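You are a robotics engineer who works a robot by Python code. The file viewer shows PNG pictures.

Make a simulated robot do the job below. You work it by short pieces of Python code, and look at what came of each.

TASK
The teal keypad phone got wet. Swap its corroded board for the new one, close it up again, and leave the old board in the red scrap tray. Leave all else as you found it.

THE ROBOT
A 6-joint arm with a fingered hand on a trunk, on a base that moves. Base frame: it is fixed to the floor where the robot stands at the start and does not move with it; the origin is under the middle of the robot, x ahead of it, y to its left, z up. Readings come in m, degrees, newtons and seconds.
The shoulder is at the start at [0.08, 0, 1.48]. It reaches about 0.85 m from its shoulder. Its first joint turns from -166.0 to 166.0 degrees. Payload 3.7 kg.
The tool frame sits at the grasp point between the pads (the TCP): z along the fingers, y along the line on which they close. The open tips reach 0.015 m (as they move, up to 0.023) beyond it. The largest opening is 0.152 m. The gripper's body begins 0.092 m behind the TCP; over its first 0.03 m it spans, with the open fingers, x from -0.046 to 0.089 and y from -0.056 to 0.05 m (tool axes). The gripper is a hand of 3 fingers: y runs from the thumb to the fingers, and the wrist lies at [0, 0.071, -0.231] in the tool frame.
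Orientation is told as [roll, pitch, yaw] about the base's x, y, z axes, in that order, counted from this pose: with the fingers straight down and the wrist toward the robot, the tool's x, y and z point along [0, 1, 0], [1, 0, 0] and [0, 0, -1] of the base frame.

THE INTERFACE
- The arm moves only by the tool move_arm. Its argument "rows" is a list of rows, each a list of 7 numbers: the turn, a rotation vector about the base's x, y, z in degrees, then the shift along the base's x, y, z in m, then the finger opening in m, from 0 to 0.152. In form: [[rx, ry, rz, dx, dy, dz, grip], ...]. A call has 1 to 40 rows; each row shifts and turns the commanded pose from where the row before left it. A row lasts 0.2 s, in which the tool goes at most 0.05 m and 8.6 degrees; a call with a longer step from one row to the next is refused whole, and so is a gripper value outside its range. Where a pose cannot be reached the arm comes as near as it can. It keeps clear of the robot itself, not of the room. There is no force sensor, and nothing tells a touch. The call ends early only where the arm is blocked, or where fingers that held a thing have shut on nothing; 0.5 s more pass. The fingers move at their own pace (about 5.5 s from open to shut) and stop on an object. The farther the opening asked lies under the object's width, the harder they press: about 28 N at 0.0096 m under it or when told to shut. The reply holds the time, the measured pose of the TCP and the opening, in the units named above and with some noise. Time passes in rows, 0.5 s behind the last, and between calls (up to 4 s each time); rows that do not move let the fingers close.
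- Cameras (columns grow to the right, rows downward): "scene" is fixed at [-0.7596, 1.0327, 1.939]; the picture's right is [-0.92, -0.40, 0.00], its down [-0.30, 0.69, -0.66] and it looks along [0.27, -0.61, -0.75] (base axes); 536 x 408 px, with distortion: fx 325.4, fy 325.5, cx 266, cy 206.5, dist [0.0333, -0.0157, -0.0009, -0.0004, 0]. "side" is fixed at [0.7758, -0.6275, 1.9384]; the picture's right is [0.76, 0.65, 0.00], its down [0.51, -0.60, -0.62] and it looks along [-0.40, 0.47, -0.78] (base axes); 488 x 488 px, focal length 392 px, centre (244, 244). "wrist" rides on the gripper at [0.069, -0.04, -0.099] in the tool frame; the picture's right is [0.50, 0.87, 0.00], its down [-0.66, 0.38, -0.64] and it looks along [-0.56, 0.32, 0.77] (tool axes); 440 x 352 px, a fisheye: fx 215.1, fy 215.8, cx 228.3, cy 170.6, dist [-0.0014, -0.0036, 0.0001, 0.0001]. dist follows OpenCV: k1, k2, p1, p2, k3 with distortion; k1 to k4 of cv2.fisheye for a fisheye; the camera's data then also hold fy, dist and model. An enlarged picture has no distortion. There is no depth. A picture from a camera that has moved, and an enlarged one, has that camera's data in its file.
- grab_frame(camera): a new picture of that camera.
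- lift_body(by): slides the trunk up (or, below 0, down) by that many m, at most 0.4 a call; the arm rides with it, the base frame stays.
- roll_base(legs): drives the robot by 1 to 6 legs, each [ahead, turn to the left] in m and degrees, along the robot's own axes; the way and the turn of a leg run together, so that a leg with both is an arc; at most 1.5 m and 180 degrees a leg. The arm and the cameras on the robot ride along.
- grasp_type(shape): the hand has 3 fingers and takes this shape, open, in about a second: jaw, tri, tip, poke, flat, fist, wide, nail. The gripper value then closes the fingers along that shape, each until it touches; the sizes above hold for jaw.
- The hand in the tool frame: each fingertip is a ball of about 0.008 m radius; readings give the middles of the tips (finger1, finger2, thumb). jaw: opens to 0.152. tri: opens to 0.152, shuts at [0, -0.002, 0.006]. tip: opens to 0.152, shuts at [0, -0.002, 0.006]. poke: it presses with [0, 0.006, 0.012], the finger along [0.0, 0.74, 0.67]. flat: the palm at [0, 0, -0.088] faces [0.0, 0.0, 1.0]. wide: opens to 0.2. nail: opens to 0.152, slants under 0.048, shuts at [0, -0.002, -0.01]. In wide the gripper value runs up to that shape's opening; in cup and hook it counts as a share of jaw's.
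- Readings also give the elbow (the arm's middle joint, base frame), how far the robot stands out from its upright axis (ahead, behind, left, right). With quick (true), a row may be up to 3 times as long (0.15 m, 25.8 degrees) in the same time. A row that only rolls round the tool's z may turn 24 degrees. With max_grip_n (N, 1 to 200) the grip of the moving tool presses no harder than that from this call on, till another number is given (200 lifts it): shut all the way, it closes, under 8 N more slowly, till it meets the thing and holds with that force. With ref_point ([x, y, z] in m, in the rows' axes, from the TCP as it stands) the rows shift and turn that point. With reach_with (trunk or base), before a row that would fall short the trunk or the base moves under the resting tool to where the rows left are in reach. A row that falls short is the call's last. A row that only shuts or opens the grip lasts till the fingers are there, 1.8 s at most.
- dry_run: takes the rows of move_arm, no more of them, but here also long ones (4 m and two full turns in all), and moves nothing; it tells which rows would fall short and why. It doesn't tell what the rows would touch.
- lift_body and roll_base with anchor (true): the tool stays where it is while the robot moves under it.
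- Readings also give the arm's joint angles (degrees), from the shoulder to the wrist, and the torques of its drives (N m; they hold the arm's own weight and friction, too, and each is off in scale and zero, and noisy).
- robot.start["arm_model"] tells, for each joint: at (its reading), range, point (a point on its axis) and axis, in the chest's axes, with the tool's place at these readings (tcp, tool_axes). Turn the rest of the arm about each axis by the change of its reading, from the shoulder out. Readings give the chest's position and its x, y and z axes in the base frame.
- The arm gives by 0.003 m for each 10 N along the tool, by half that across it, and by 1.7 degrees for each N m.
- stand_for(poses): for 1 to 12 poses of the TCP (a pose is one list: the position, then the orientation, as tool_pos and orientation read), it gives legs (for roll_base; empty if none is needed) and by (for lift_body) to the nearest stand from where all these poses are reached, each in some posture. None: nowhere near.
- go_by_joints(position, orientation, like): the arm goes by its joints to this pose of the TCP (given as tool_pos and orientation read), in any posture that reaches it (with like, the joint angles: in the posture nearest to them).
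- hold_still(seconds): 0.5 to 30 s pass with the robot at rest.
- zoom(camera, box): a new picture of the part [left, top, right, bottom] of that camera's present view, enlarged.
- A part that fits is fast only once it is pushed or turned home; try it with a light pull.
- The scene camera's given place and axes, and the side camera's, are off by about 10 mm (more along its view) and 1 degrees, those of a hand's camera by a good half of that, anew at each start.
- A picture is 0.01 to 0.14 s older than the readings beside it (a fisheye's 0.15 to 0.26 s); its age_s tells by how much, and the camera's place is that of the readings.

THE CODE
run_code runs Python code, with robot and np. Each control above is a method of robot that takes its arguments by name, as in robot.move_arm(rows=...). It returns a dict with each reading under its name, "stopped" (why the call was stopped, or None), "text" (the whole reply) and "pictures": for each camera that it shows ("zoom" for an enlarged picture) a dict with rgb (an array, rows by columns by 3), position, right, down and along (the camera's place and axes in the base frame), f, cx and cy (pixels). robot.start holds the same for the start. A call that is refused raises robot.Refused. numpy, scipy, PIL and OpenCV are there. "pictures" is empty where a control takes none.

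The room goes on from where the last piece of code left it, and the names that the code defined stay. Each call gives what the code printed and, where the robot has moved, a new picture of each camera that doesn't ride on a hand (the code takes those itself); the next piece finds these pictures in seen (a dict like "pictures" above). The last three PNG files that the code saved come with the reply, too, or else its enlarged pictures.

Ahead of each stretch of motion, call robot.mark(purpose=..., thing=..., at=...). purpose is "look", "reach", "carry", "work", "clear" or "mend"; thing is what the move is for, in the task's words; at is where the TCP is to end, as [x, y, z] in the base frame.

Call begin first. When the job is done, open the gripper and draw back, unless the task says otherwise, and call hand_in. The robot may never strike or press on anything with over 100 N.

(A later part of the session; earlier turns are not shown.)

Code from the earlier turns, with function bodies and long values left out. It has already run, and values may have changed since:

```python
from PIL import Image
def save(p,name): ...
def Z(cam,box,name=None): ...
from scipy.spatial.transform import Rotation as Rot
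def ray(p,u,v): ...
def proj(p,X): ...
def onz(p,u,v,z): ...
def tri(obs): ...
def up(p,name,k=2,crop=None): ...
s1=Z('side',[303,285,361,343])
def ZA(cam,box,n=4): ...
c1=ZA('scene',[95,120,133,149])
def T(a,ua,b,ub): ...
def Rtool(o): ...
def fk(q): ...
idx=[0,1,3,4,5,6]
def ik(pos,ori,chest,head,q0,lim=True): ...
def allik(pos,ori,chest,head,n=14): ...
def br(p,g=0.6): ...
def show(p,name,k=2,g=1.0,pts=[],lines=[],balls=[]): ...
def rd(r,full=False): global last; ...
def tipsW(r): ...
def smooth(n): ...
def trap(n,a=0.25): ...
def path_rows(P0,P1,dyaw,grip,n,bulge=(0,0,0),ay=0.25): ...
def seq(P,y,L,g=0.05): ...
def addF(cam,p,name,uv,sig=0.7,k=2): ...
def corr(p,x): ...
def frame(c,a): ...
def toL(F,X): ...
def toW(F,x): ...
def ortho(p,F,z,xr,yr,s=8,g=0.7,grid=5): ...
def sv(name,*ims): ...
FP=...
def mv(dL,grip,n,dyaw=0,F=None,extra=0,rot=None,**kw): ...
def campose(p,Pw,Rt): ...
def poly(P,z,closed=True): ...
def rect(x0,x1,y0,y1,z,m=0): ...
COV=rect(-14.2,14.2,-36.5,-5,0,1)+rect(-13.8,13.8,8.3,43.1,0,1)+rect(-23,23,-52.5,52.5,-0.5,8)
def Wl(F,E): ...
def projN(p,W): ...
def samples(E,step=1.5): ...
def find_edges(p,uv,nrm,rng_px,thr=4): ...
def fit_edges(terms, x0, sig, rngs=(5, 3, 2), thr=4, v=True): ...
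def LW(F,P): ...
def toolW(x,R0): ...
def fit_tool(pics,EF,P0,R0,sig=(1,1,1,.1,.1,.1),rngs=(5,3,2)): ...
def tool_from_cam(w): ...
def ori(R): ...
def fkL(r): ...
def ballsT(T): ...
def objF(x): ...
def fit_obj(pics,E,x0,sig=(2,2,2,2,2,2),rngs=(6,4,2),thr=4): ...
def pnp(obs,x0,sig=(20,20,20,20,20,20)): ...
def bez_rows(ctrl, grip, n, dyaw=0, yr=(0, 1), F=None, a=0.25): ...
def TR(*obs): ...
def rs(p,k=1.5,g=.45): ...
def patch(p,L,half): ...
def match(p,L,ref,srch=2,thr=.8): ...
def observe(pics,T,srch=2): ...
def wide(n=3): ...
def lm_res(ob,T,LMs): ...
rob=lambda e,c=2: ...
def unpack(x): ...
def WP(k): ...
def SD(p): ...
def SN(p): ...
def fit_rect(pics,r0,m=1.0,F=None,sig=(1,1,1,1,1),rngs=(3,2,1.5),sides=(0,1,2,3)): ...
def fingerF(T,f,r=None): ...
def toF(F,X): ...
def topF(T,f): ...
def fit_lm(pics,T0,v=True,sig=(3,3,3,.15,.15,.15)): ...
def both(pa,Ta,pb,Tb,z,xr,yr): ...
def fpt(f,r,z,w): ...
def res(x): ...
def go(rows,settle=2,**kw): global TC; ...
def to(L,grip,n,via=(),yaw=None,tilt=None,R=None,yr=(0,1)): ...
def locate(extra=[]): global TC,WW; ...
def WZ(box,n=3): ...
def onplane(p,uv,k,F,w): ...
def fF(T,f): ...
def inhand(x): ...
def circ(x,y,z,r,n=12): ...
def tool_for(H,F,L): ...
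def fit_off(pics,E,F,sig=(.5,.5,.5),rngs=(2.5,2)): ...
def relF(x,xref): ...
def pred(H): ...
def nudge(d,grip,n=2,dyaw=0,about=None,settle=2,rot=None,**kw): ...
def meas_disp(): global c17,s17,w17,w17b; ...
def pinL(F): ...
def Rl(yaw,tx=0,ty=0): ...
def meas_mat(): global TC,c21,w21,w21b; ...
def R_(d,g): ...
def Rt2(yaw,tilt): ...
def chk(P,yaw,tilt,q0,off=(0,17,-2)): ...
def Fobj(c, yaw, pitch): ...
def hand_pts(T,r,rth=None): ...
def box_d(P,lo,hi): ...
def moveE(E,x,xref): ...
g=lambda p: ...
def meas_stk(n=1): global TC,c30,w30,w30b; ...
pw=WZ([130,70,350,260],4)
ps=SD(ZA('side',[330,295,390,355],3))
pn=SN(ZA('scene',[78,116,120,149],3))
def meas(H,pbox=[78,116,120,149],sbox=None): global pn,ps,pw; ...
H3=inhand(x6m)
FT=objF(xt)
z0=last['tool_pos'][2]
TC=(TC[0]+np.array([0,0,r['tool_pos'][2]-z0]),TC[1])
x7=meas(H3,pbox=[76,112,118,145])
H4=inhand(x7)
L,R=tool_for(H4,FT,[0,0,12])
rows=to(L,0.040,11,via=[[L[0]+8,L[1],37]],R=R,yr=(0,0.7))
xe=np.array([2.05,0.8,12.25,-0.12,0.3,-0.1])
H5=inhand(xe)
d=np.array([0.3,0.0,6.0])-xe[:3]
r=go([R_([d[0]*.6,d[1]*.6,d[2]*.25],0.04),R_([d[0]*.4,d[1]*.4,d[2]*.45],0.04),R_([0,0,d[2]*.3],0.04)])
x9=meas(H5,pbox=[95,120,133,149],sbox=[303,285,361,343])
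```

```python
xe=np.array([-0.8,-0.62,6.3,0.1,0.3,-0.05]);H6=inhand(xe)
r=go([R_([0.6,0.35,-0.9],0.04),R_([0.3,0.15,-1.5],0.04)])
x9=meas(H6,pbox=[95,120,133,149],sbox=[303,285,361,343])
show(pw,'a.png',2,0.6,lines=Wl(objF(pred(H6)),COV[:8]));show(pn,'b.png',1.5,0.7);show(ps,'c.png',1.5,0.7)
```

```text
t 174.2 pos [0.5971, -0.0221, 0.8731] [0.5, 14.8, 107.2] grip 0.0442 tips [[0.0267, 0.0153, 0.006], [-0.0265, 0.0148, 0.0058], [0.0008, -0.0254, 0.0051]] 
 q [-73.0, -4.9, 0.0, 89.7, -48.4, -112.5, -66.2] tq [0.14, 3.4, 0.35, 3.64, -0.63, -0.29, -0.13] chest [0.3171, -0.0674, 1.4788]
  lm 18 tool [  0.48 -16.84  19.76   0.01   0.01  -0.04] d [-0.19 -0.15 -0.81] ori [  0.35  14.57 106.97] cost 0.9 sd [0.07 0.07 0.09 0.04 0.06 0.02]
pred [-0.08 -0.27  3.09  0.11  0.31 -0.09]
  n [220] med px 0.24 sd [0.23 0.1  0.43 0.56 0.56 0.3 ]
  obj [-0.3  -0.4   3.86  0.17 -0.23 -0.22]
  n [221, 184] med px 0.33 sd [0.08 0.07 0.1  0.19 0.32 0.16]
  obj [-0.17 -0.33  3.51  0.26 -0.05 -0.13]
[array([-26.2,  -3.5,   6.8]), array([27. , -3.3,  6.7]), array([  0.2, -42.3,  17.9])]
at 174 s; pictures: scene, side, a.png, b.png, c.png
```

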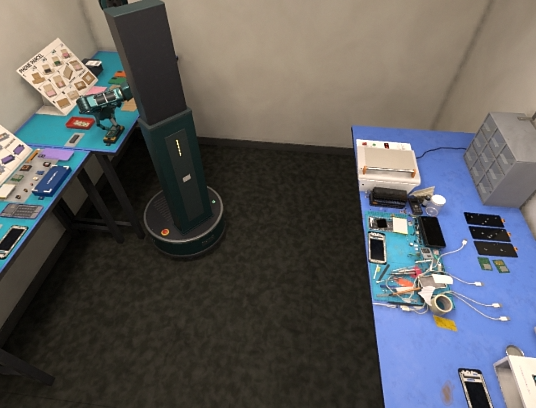

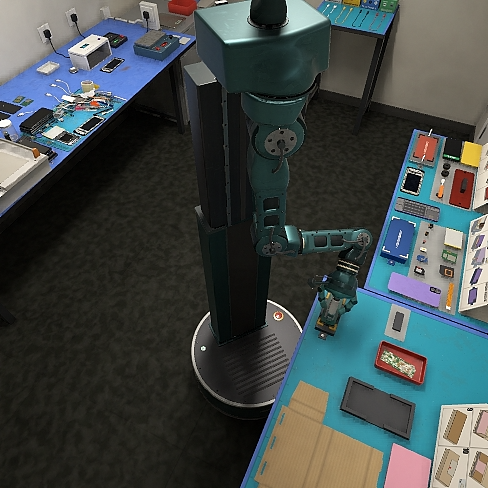

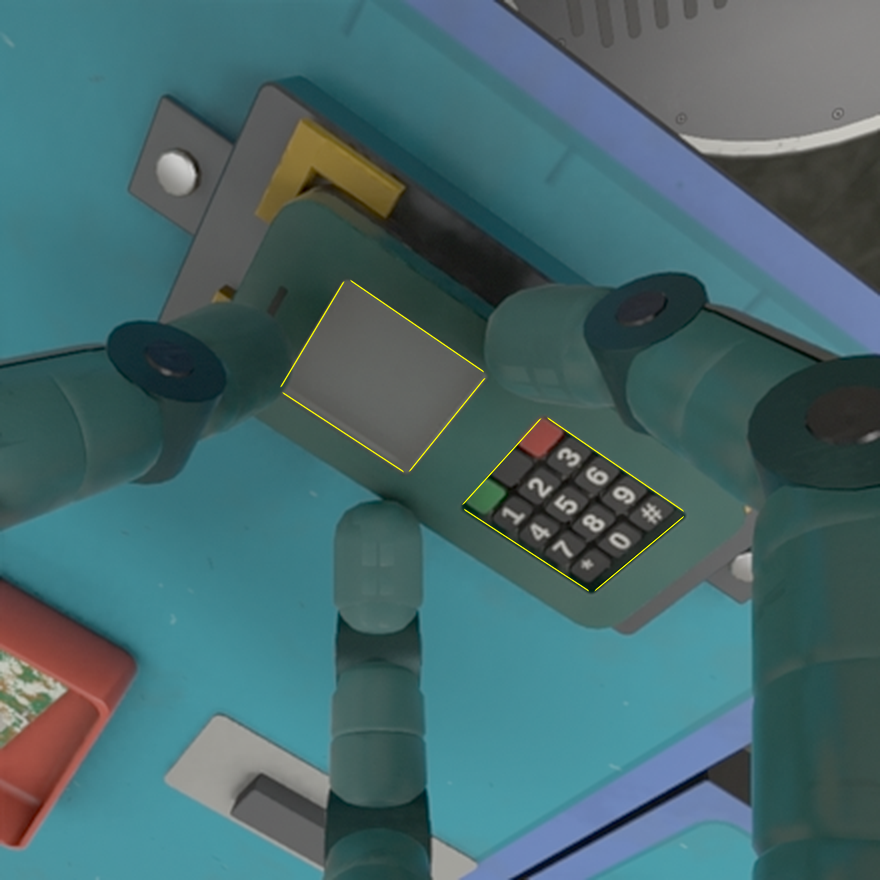

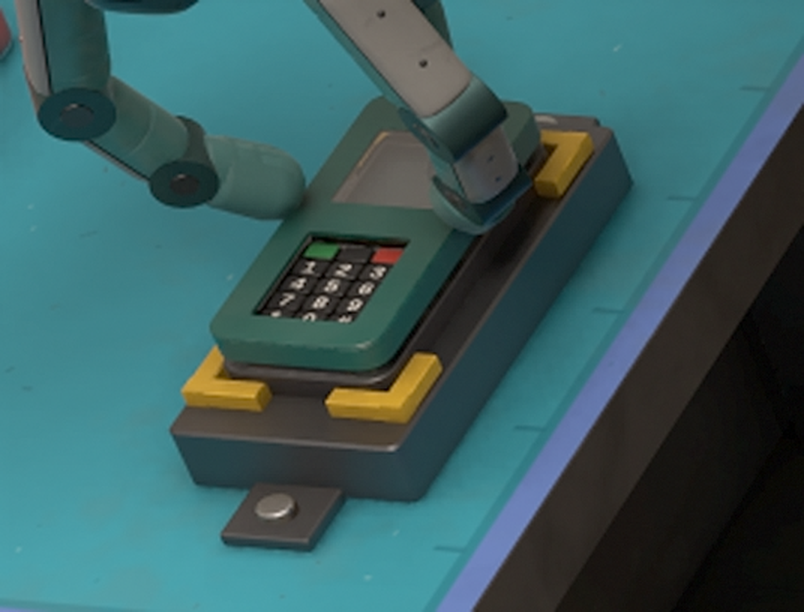

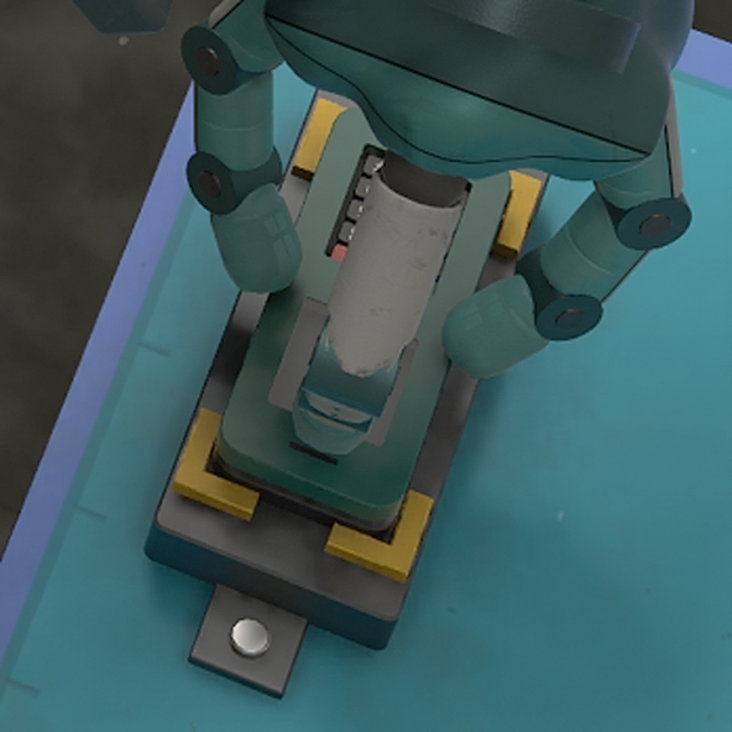

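```python
xe=np.array([-0.13,-0.3,3.3,0.15,0.15,-0.1]);H7=inhand(xe)
r=go([R_([0.4,0.25,-0.8],0.04),R_([0.05,0,-1.4],0.04),R_([0,0,-1.2],0.04)])
x10=meas(H7,pbox=[95,120,133,149],sbox=[303,285,361,343])
show(pw,'a.png',2,0.6,lines=Wl(objF(pred(H7)),COV[:8]));show(pn,'b.png',1.5,0.7);show(ps,'c.png',1.5,0.7)
```

```text
t 175.3 pos [0.5988, -0.0214, 0.871] [0.5, 14.8, 107.2] grip 0.0443 tips [[0.0267, 0.0153, 0.006], [-0.0265, 0.0148, 0.0058], [0.0008, -0.0254, 0.0051]] 
 q [-72.9, -4.7, 0.0, 88.9, -48.2, -112.0, -65.8] tq [0.5, 3.74, 0.17, 3.53, -0.55, -0.21, -0.07] chest [0.3171, -0.0674, 1.4788]
  lm 18 tool [  0.75 -16.92  17.04  -0.02   0.04   0.03] d [-0.19 -0.33  0.68] ori [  0.4   14.59 107.01] cost 1.6 sd [0.07 0.07 0.09 0.04 0.06 0.02]
pred [ 0.11 -0.38  0.58  0.13  0.19 -0.07]
  n [221] med px 0.25 sd [0.22 0.1  0.42 0.5  0.56 0.28]
  obj [-0.25 -0.38  1.64 -0.17  0.27 -0.58]
  n [221, 195] med px 0.29 sd [0.08 0.08 0.1  0.19 0.3  0.16]
  obj [ 0.08 -0.4   0.9   0.69 -0.21 -0.18]
[array([-26.2,  -3.5,   6.8]), array([27. , -3.2,  6.6]), array([  0.3, -42.2,  18.1])]
at 175 s; pictures: scene, side, a.png, b.png, c.png
```

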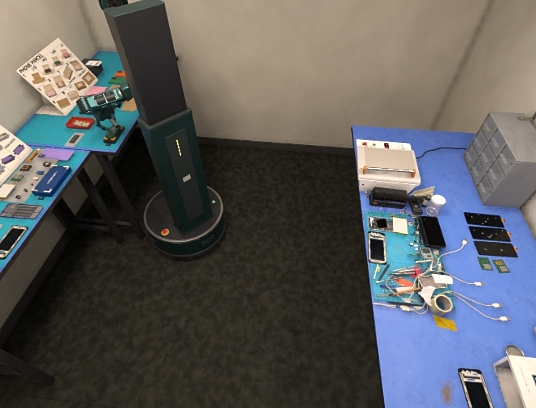

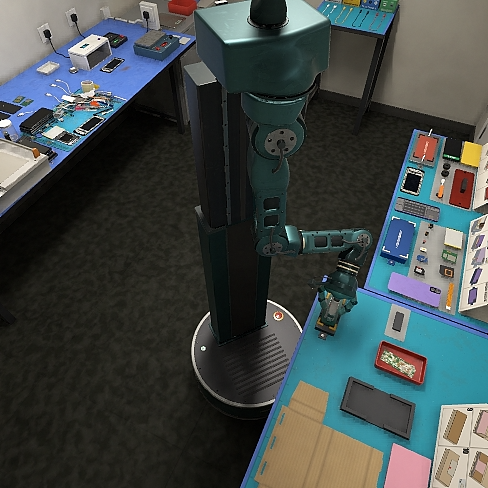

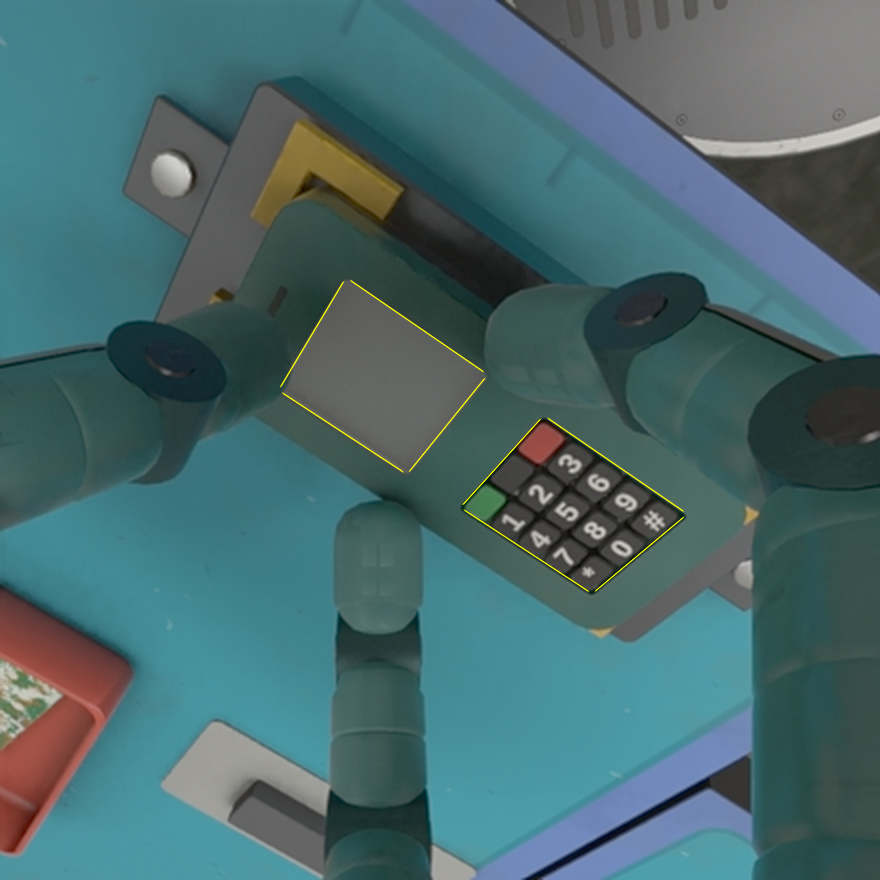

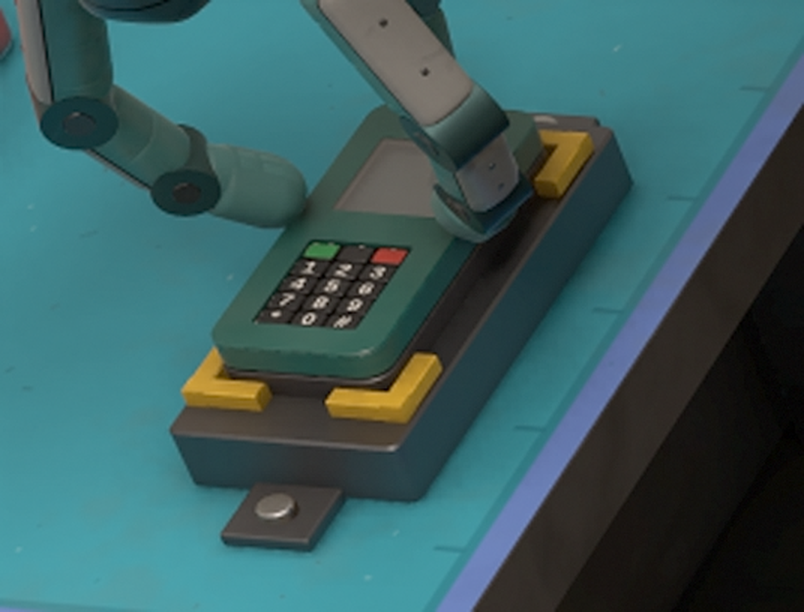

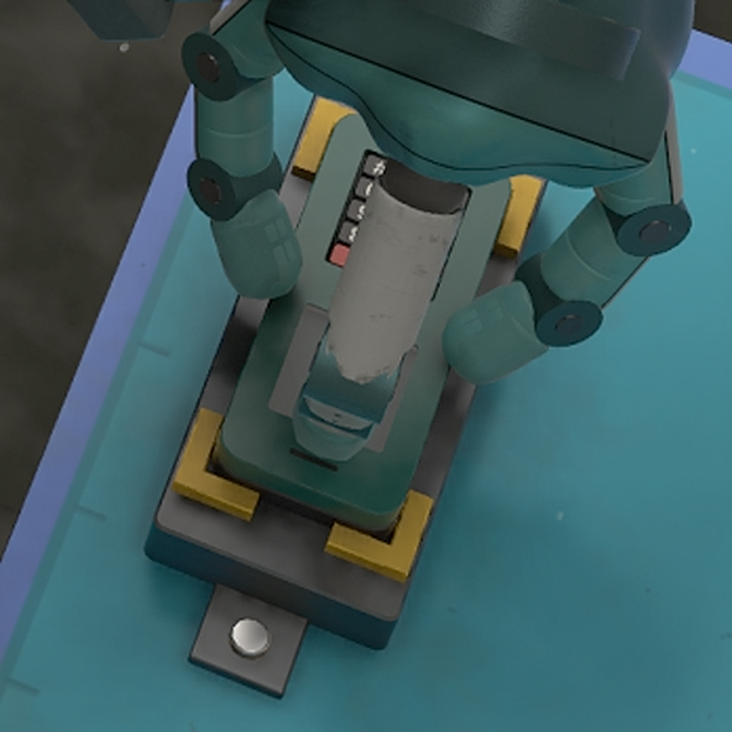

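```python
H8=inhand(np.array([0.1,-0.39,0.7,0.3,0,-0.1]))
robot.mark(purpose='work',thing="the teal phone's front cover (press it home)",at=[float(v) for v in TC[0]-np.array([0,0,.005])])
Tpre=TC;tq0=np.array(last['joint torques'])
r=go([R_([0.1,0.3,-1.2],0.04),R_([0,0,-1.5],0.04),R_([0,0,-1.5],0.04),R_([0,0,-1.0],0.04)])
Tcmd=TC
x11=meas(H8,pbox=[95,120,133,149],sbox=[303,285,361,343])
def Fext(r,tq0):
    q=np.array(r['joint angles'],float);J=[]
    p0,R0,_=fk(q)
    for i in idx:
        q2=q.copy();q2[i]+=.01;p,R_2,_=fk(q2);J.append(((p+R_2@[0,.015,.01])-(p0+R0@[0,.015,.01]))/np.radians(.01))
    F=-np.linalg.lstsq(np.array(J),(np.array(r['joint torques'])-tq0)[idx],rcond=None)[0]
    return FP[1].T@Rot.from_euler('z',-23.85,degrees=True).apply(F)
tq0=np.array([0.38,3.76,0.27,3.58,-0.59,-0.27,-0.11]);print('force on hand',Fext(r,tq0).round(1))
show(pw,'a.png',2,0.6,lines=Wl(objF(np.array([0.26,-0.07,0,0,0,-0.18])),COV[:8]));show(pn,'b.png',1.5,0.7);show(ps,'c.png',1.5,0.7)
```

```text
t 176.7 pos [0.5985, -0.0225, 0.8685] [0.2, 14.5, 107.2] grip 0.0458 tips [[0.0269, 0.0148, 0.0047], [-0.0261, 0.0152, 0.005], [0.0008, -0.0254, 0.0051]] 
 q [-72.8, -4.5, 0.0, 88.2, -48.0, -111.5, -65.4] tq [0.5, 2.62, 0.1, 1.37, 0.71, 0.67, 0.05] chest [0.3156, -0.0682, 1.4802]
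  lm 18 tool [  1.02 -16.79  14.96   0.13  -0.12  -0.02] d [ 0.17 -0.18  3.12] ori [  0.27  14.46 106.96] cost 2.6 sd [0.06 0.07 0.09 0.03 0.06 0.02]
pred [ 0.41 -0.23 -1.34  0.43 -0.12 -0.12]
  n [219] med px 0.26 sd [0.23 0.11 0.43 0.52 0.56 0.29]
  obj [ 0.1  -0.18  0.35  0.23  0.08 -0.47]
  n [220, 206] med px 0.26 sd [0.08 0.08 0.1  0.17 0.29 0.16]
  obj [ 0.28 -0.06 -0.13  0.45 -0.03 -0.33]
[array([-26.3,  -3.9,   7. ]), array([26.7, -2.8,  6.3]), array([  0.4, -42.5,  16.8])]
force on hand [-2.1 -0.7 13.5]
at 177 s; pictures: scene, side, a.png, b.png, c.png
```

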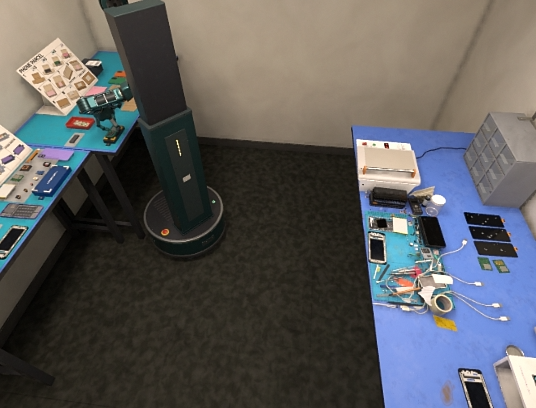

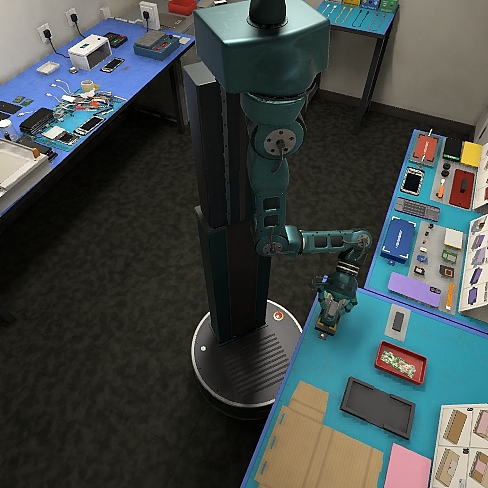

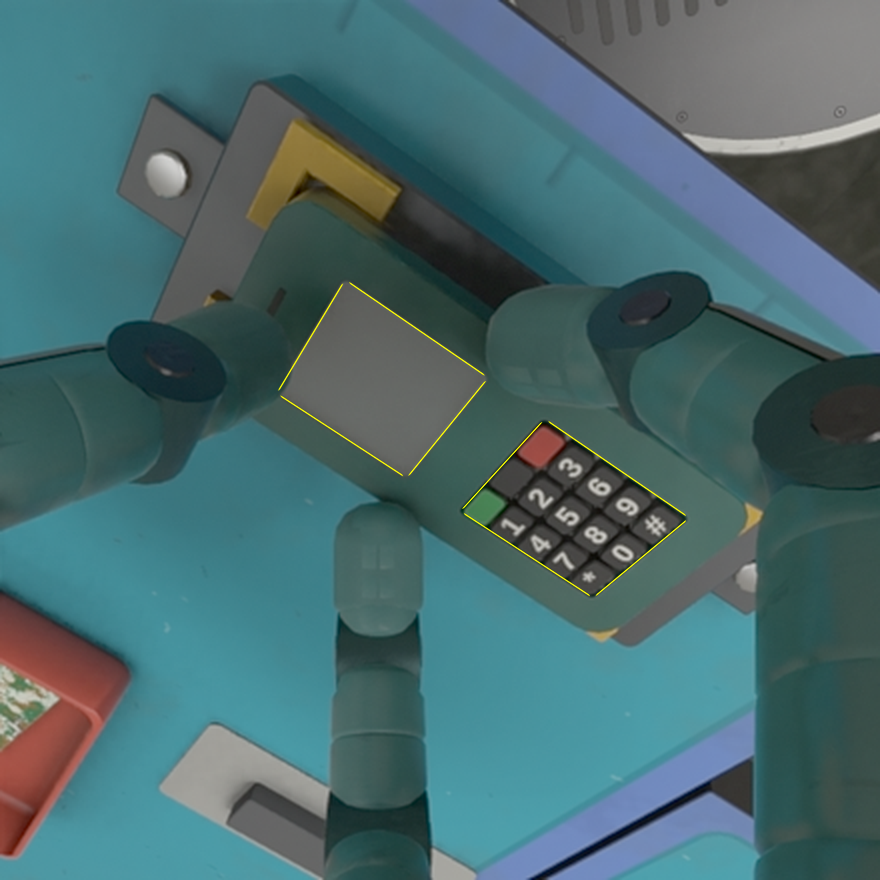

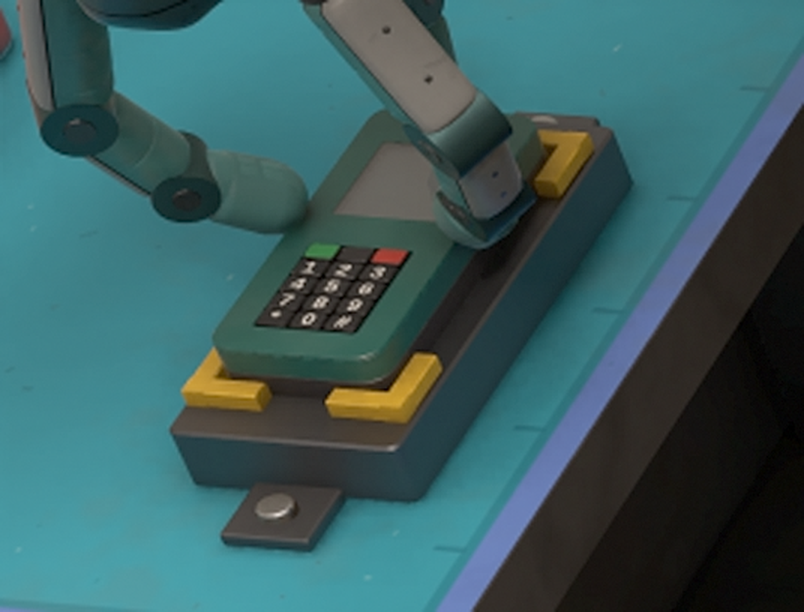

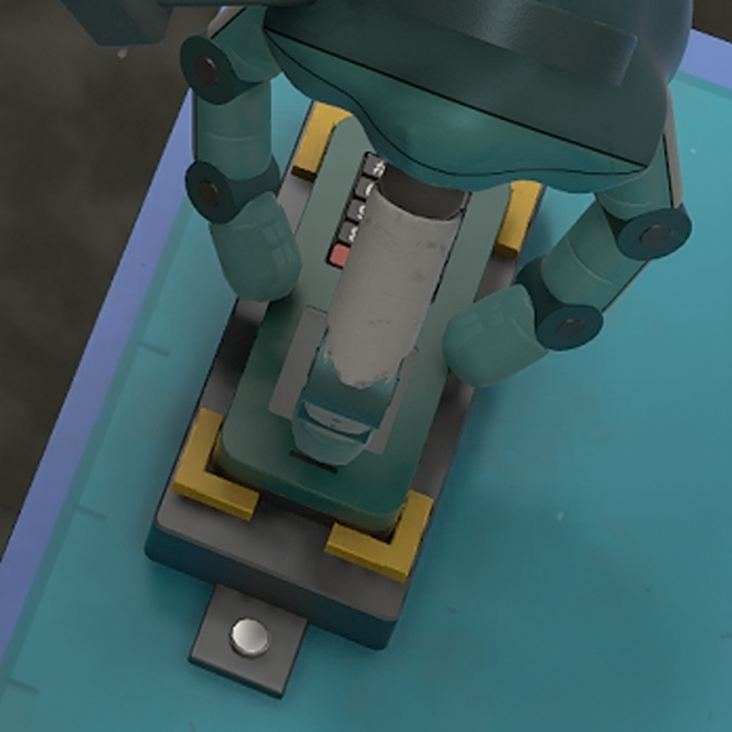

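```python
pn_pressed=pn;ps_pressed=ps
robot.mark(purpose='work',thing="the teal phone's front cover (light pull to check it)",at=[float(v) for v in Tpre[0]+np.array([0,0,.0012])])
TC=Tcmd
r=go([R_([0,0,2],0.04),R_([0,0,2.4],0.04),R_([0,0,1.2],0.04),R_([0,0,0.8],0.04)])
locate();print('if loose',pred(H8).round(2),'force on hand',Fext(r,tq0).round(1))
pw=WZ([130,70,350,260],4);pn=SN(ZA('scene',[95,120,133,149],4));ps=SD(ZA('side',[303,285,361,343],4))
x12=fit_obj([pw,pn],COV[:8],np.array([.26,-.07,.6,0,0,-.18]),rngs=(10,6,4,2))
print([toL(objF(x12),TC[0]+TC[1]@np.array(t)).round(1) for t in r['fingertips']])
show(pw,'a.png',2,0.6,lines=Wl(objF(np.array([0.26,-0.07,0,0,0,-0.18])),COV[:8]));show(pn,'b.png',1.5,0.7);show(ps,'c.png',1.5,0.7)
```

```text
t 178.0 pos [0.5994, -0.0214, 0.8707] [0.5, 14.8, 107.3] grip 0.0446 tips [[0.0272, 0.0151, 0.0054], [-0.0261, 0.0152, 0.005], [0.0008, -0.0254, 0.0051]] 
 q [-72.9, -4.5, 0.0, 88.7, -48.3, -112.1, -65.8] tq [0.21, 5.88, 0.48, 4.42, -1.0, -0.29, 0.03] chest [0.316, -0.0668, 1.4792]
  lm 18 tool [  1.28 -16.5   16.73  -0.06   0.07   0.02] d [ 0.43  0.11 -1.51] ori [  0.47  14.65 107.05] cost 2.9 sd [0.07 0.07 0.09 0.04 0.07 0.02]
if loose [ 0.61  0.    0.37  0.24  0.07 -0.08] force on hand [-1.6 -1.  -3.4]
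  n [222, 206] med px 0.28 sd [0.08 0.07 0.1  0.19 0.3  0.16]
  obj [ 0.27 -0.06 -0.07  0.41  0.03 -0.32]
[array([-26.4,  -3.6,   8. ]), array([26.9, -2.5,  7.9]), array([  0.7, -42.2,  18.6])]
at 178 s; pictures: scene, side, a.png, b.png, c.png
```

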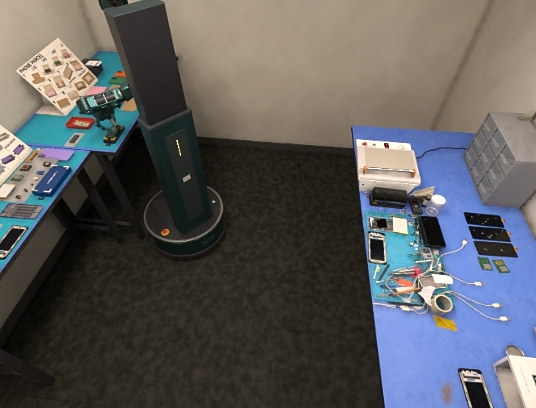

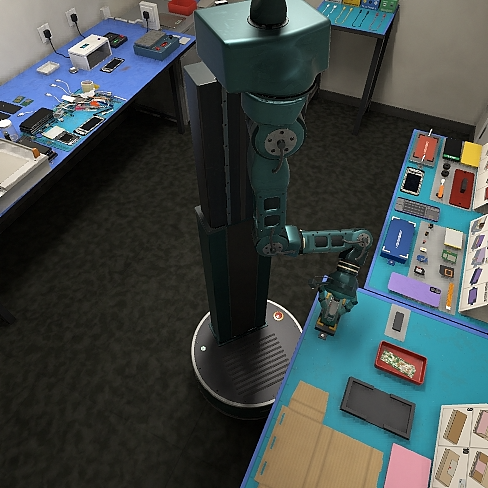

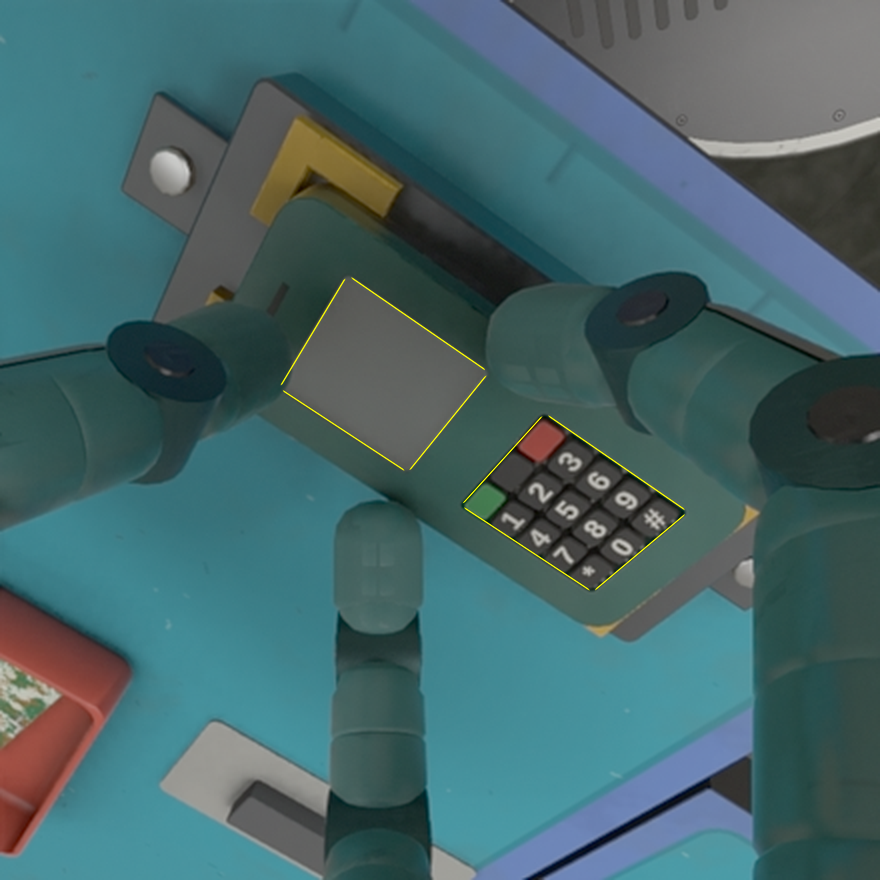

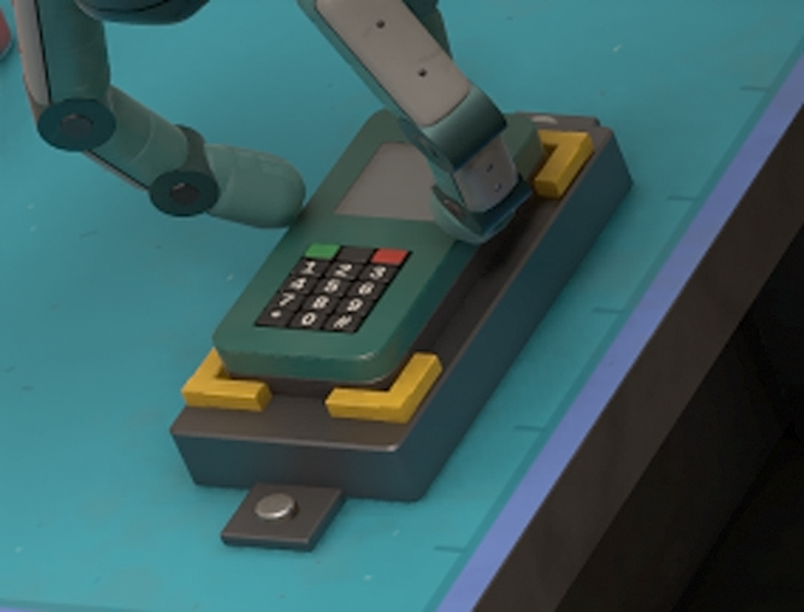

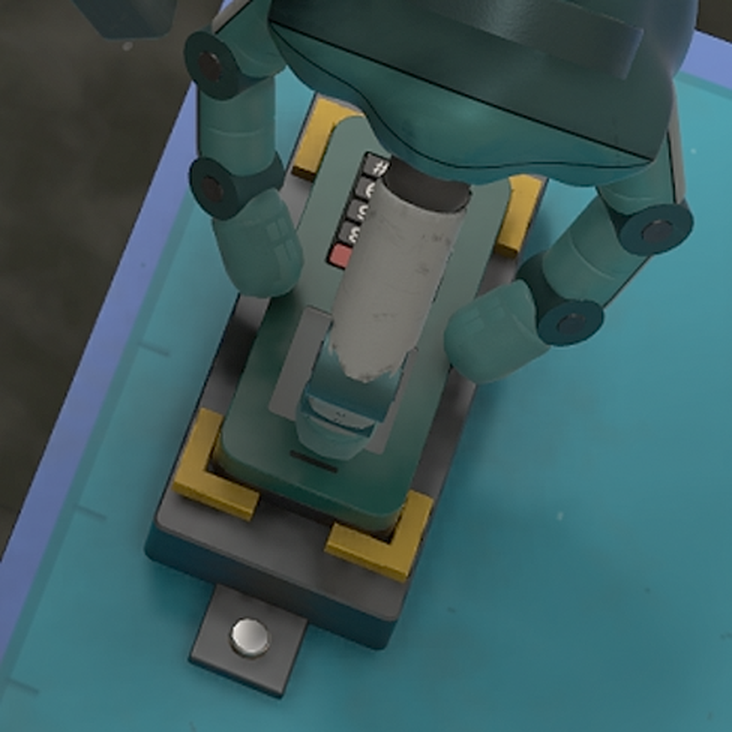

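```python
TC=(TC[0]+np.array([0,0,.0015]),TC[1])
c=toL(FP,TC[0]);E=[35,-20,140]
rows=[R_([0,0,0],0.058)]+to(E,0.13,12,via=[[c[0],c[1],70]],yaw=132,yr=(0.06,0.95))
d=robot.dry_run(rows=rows);print(d['text'])
if 'every row is in reach' in d['text']:
    robot.mark(purpose='clear',thing="the closed teal phone",at=[float(v) for v in toW(FP,E)])
    r=go(rows,settle=1,max_grip_n=200)
    pn=SN(ZA('scene',[95,120,133,149],4));ps=SD(ZA('side',[303,285,361,343],4))
    xf=fit_obj([ps,pn],COV[:8],np.zeros(6))
    print(s1['rgb'].shape,ps['rgb'].shape,c1['rgb'].shape,pn['rgb'].shape)
    Image.fromarray(np.hstack([s1['rgb'],ps['rgb']]).astype(np.uint8)).resize((1464,732),Image.LANCZOS).save('a.png')
    Image.fromarray(np.hstack([c1['rgb'],pn['rgb']]).astype(np.uint8)).resize((1608,612),Image.LANCZOS).save('b.png')
    show(SD(ZA('side',[270,250,460,440],2)),'c.png',1.8)
```

```text
every row is in reach
fingertips at the last pose, as now bent (base frame): [[0.602, -0.022, 0.987], [0.641, 0.013, 0.988], [0.65, -0.034, 0.988]]
t 181.6 pos [0.6326, -0.0152, 0.9928] [-0.2, 0.3, 131.8] grip 0.129 tips [[0.0637, 0.0365, 0.0065], [-0.0634, 0.0359, 0.0066], [-0.0005, -0.0743, 0.0057]] 
 q [-59.2, -7.9, 0.0, 124.7, -41.8, -106.0, -112.5] tq [0.23, 3.36, 0.27, 3.46, -0.53, 0.31, -0.04] chest [0.316, -0.0667, 1.4793]
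  n [224, 224] med px 0.3 sd [0.06 0.07 0.07 0.14 0.31 0.12]
  obj [ 0.24  0.02 -0.1   0.39 -0.19 -0.26]
(488, 488, 3) (488, 488, 3) (408, 536, 3) (408, 536, 3)
at 182 s; pictures: scene, side, a.png, b.png, c.png
```

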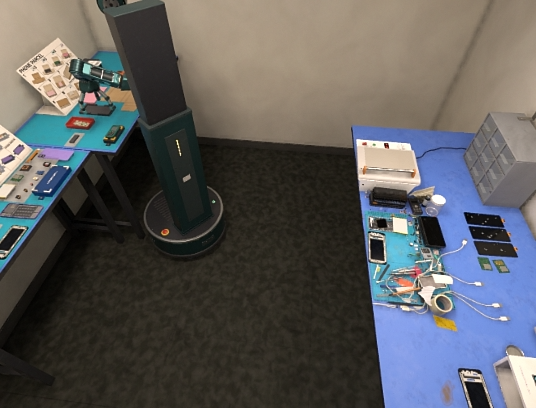

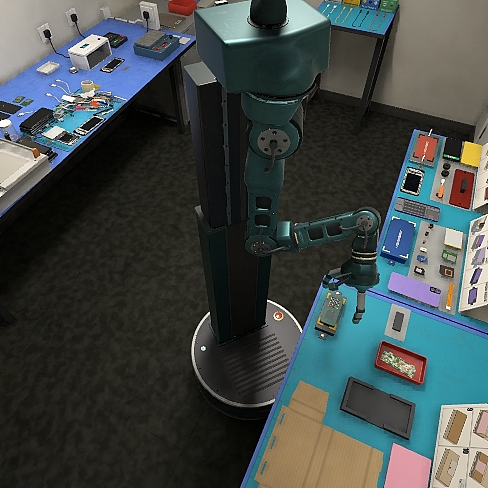

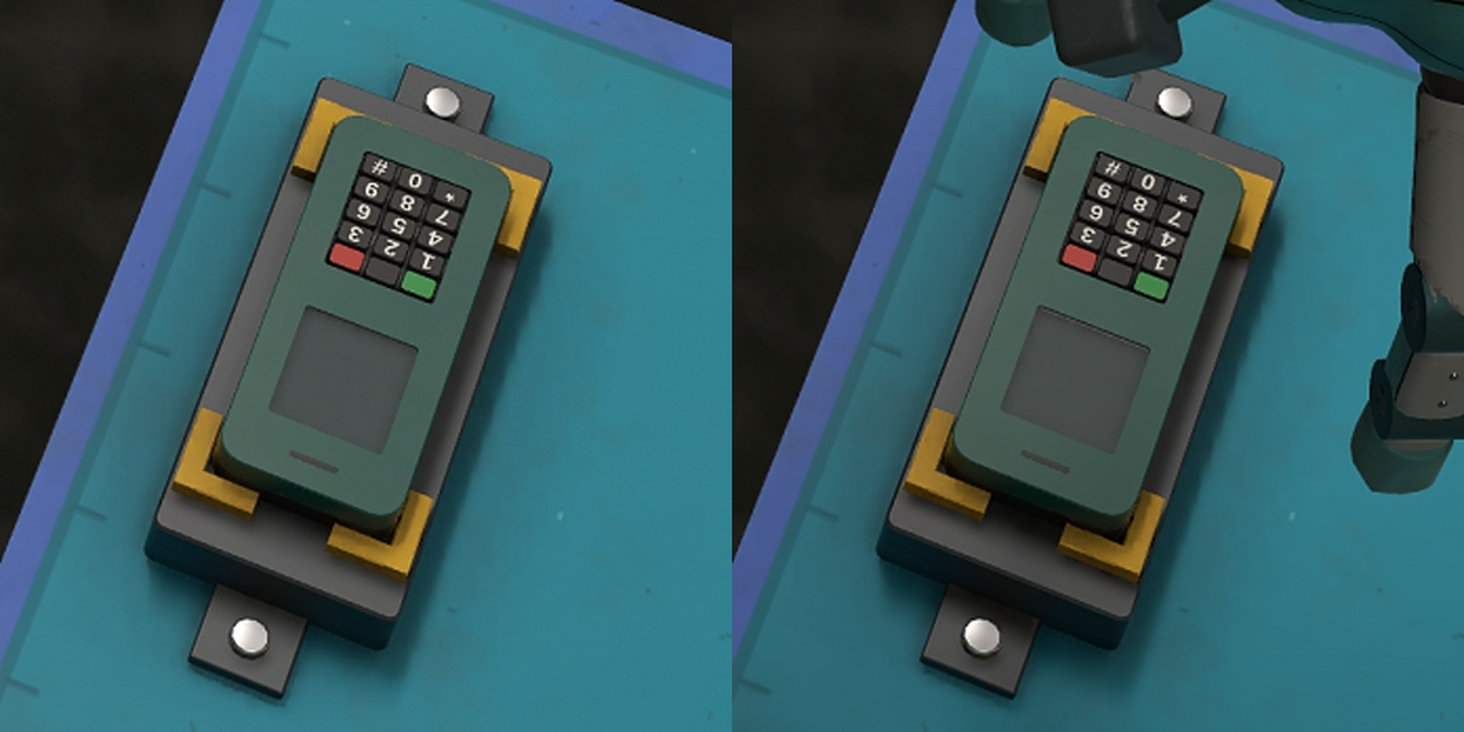

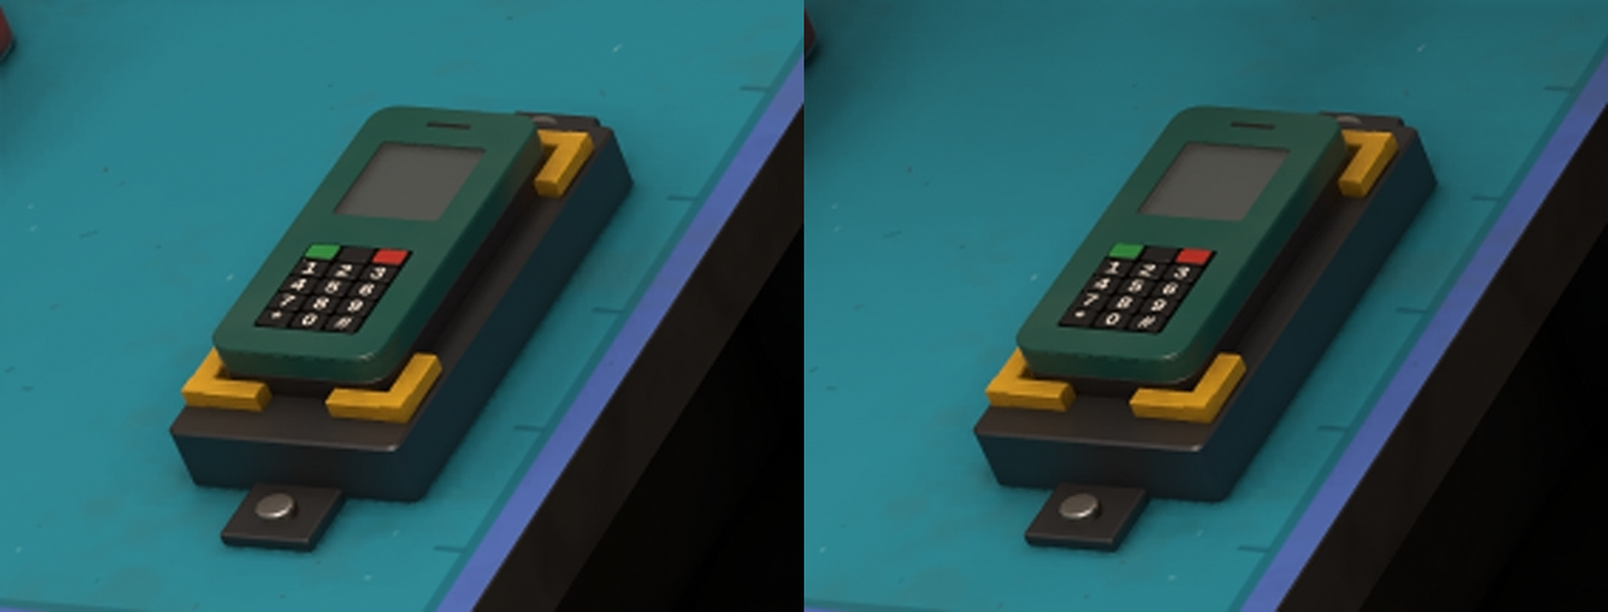

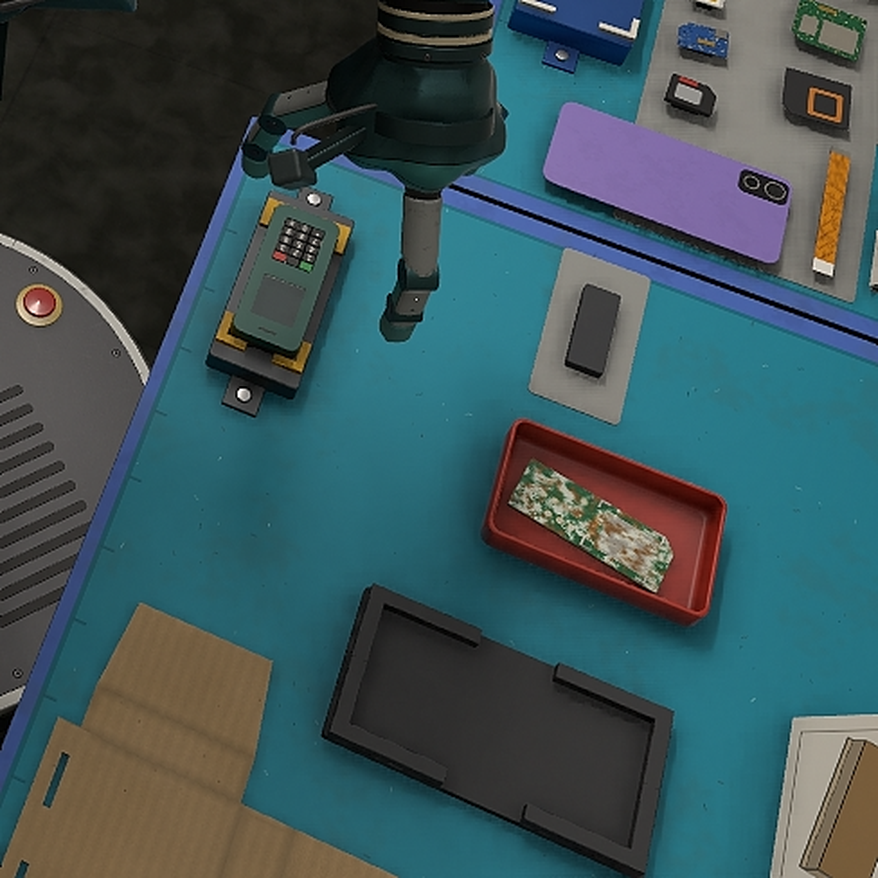

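```python
S0=robot.start['pictures']
a0=S0['side']['rgb'][110:488,260:488];a1=robot.grab_frame(camera='side')['pictures']['side']['rgb'][110:488,260:488]
Image.fromarray(np.hstack([a0,a1])).resize((228*2*3,378*3),Image.LANCZOS).save('a.png')
b0=S0['scene']['rgb'][30:280,0:160];b1=robot.grab_frame(camera='scene')['pictures']['scene']['rgb'][30:280,0:160]
Image.fromarray(np.hstack([b0,b1])).resize((160*2*4,250*4),Image.LANCZOS).save('b.png')
show(ZA('wrist',[195,20,305,120],3),'c.png',2,0.7)
```

```text
at 182 s; pictures: a.png, b.png, c.png
```

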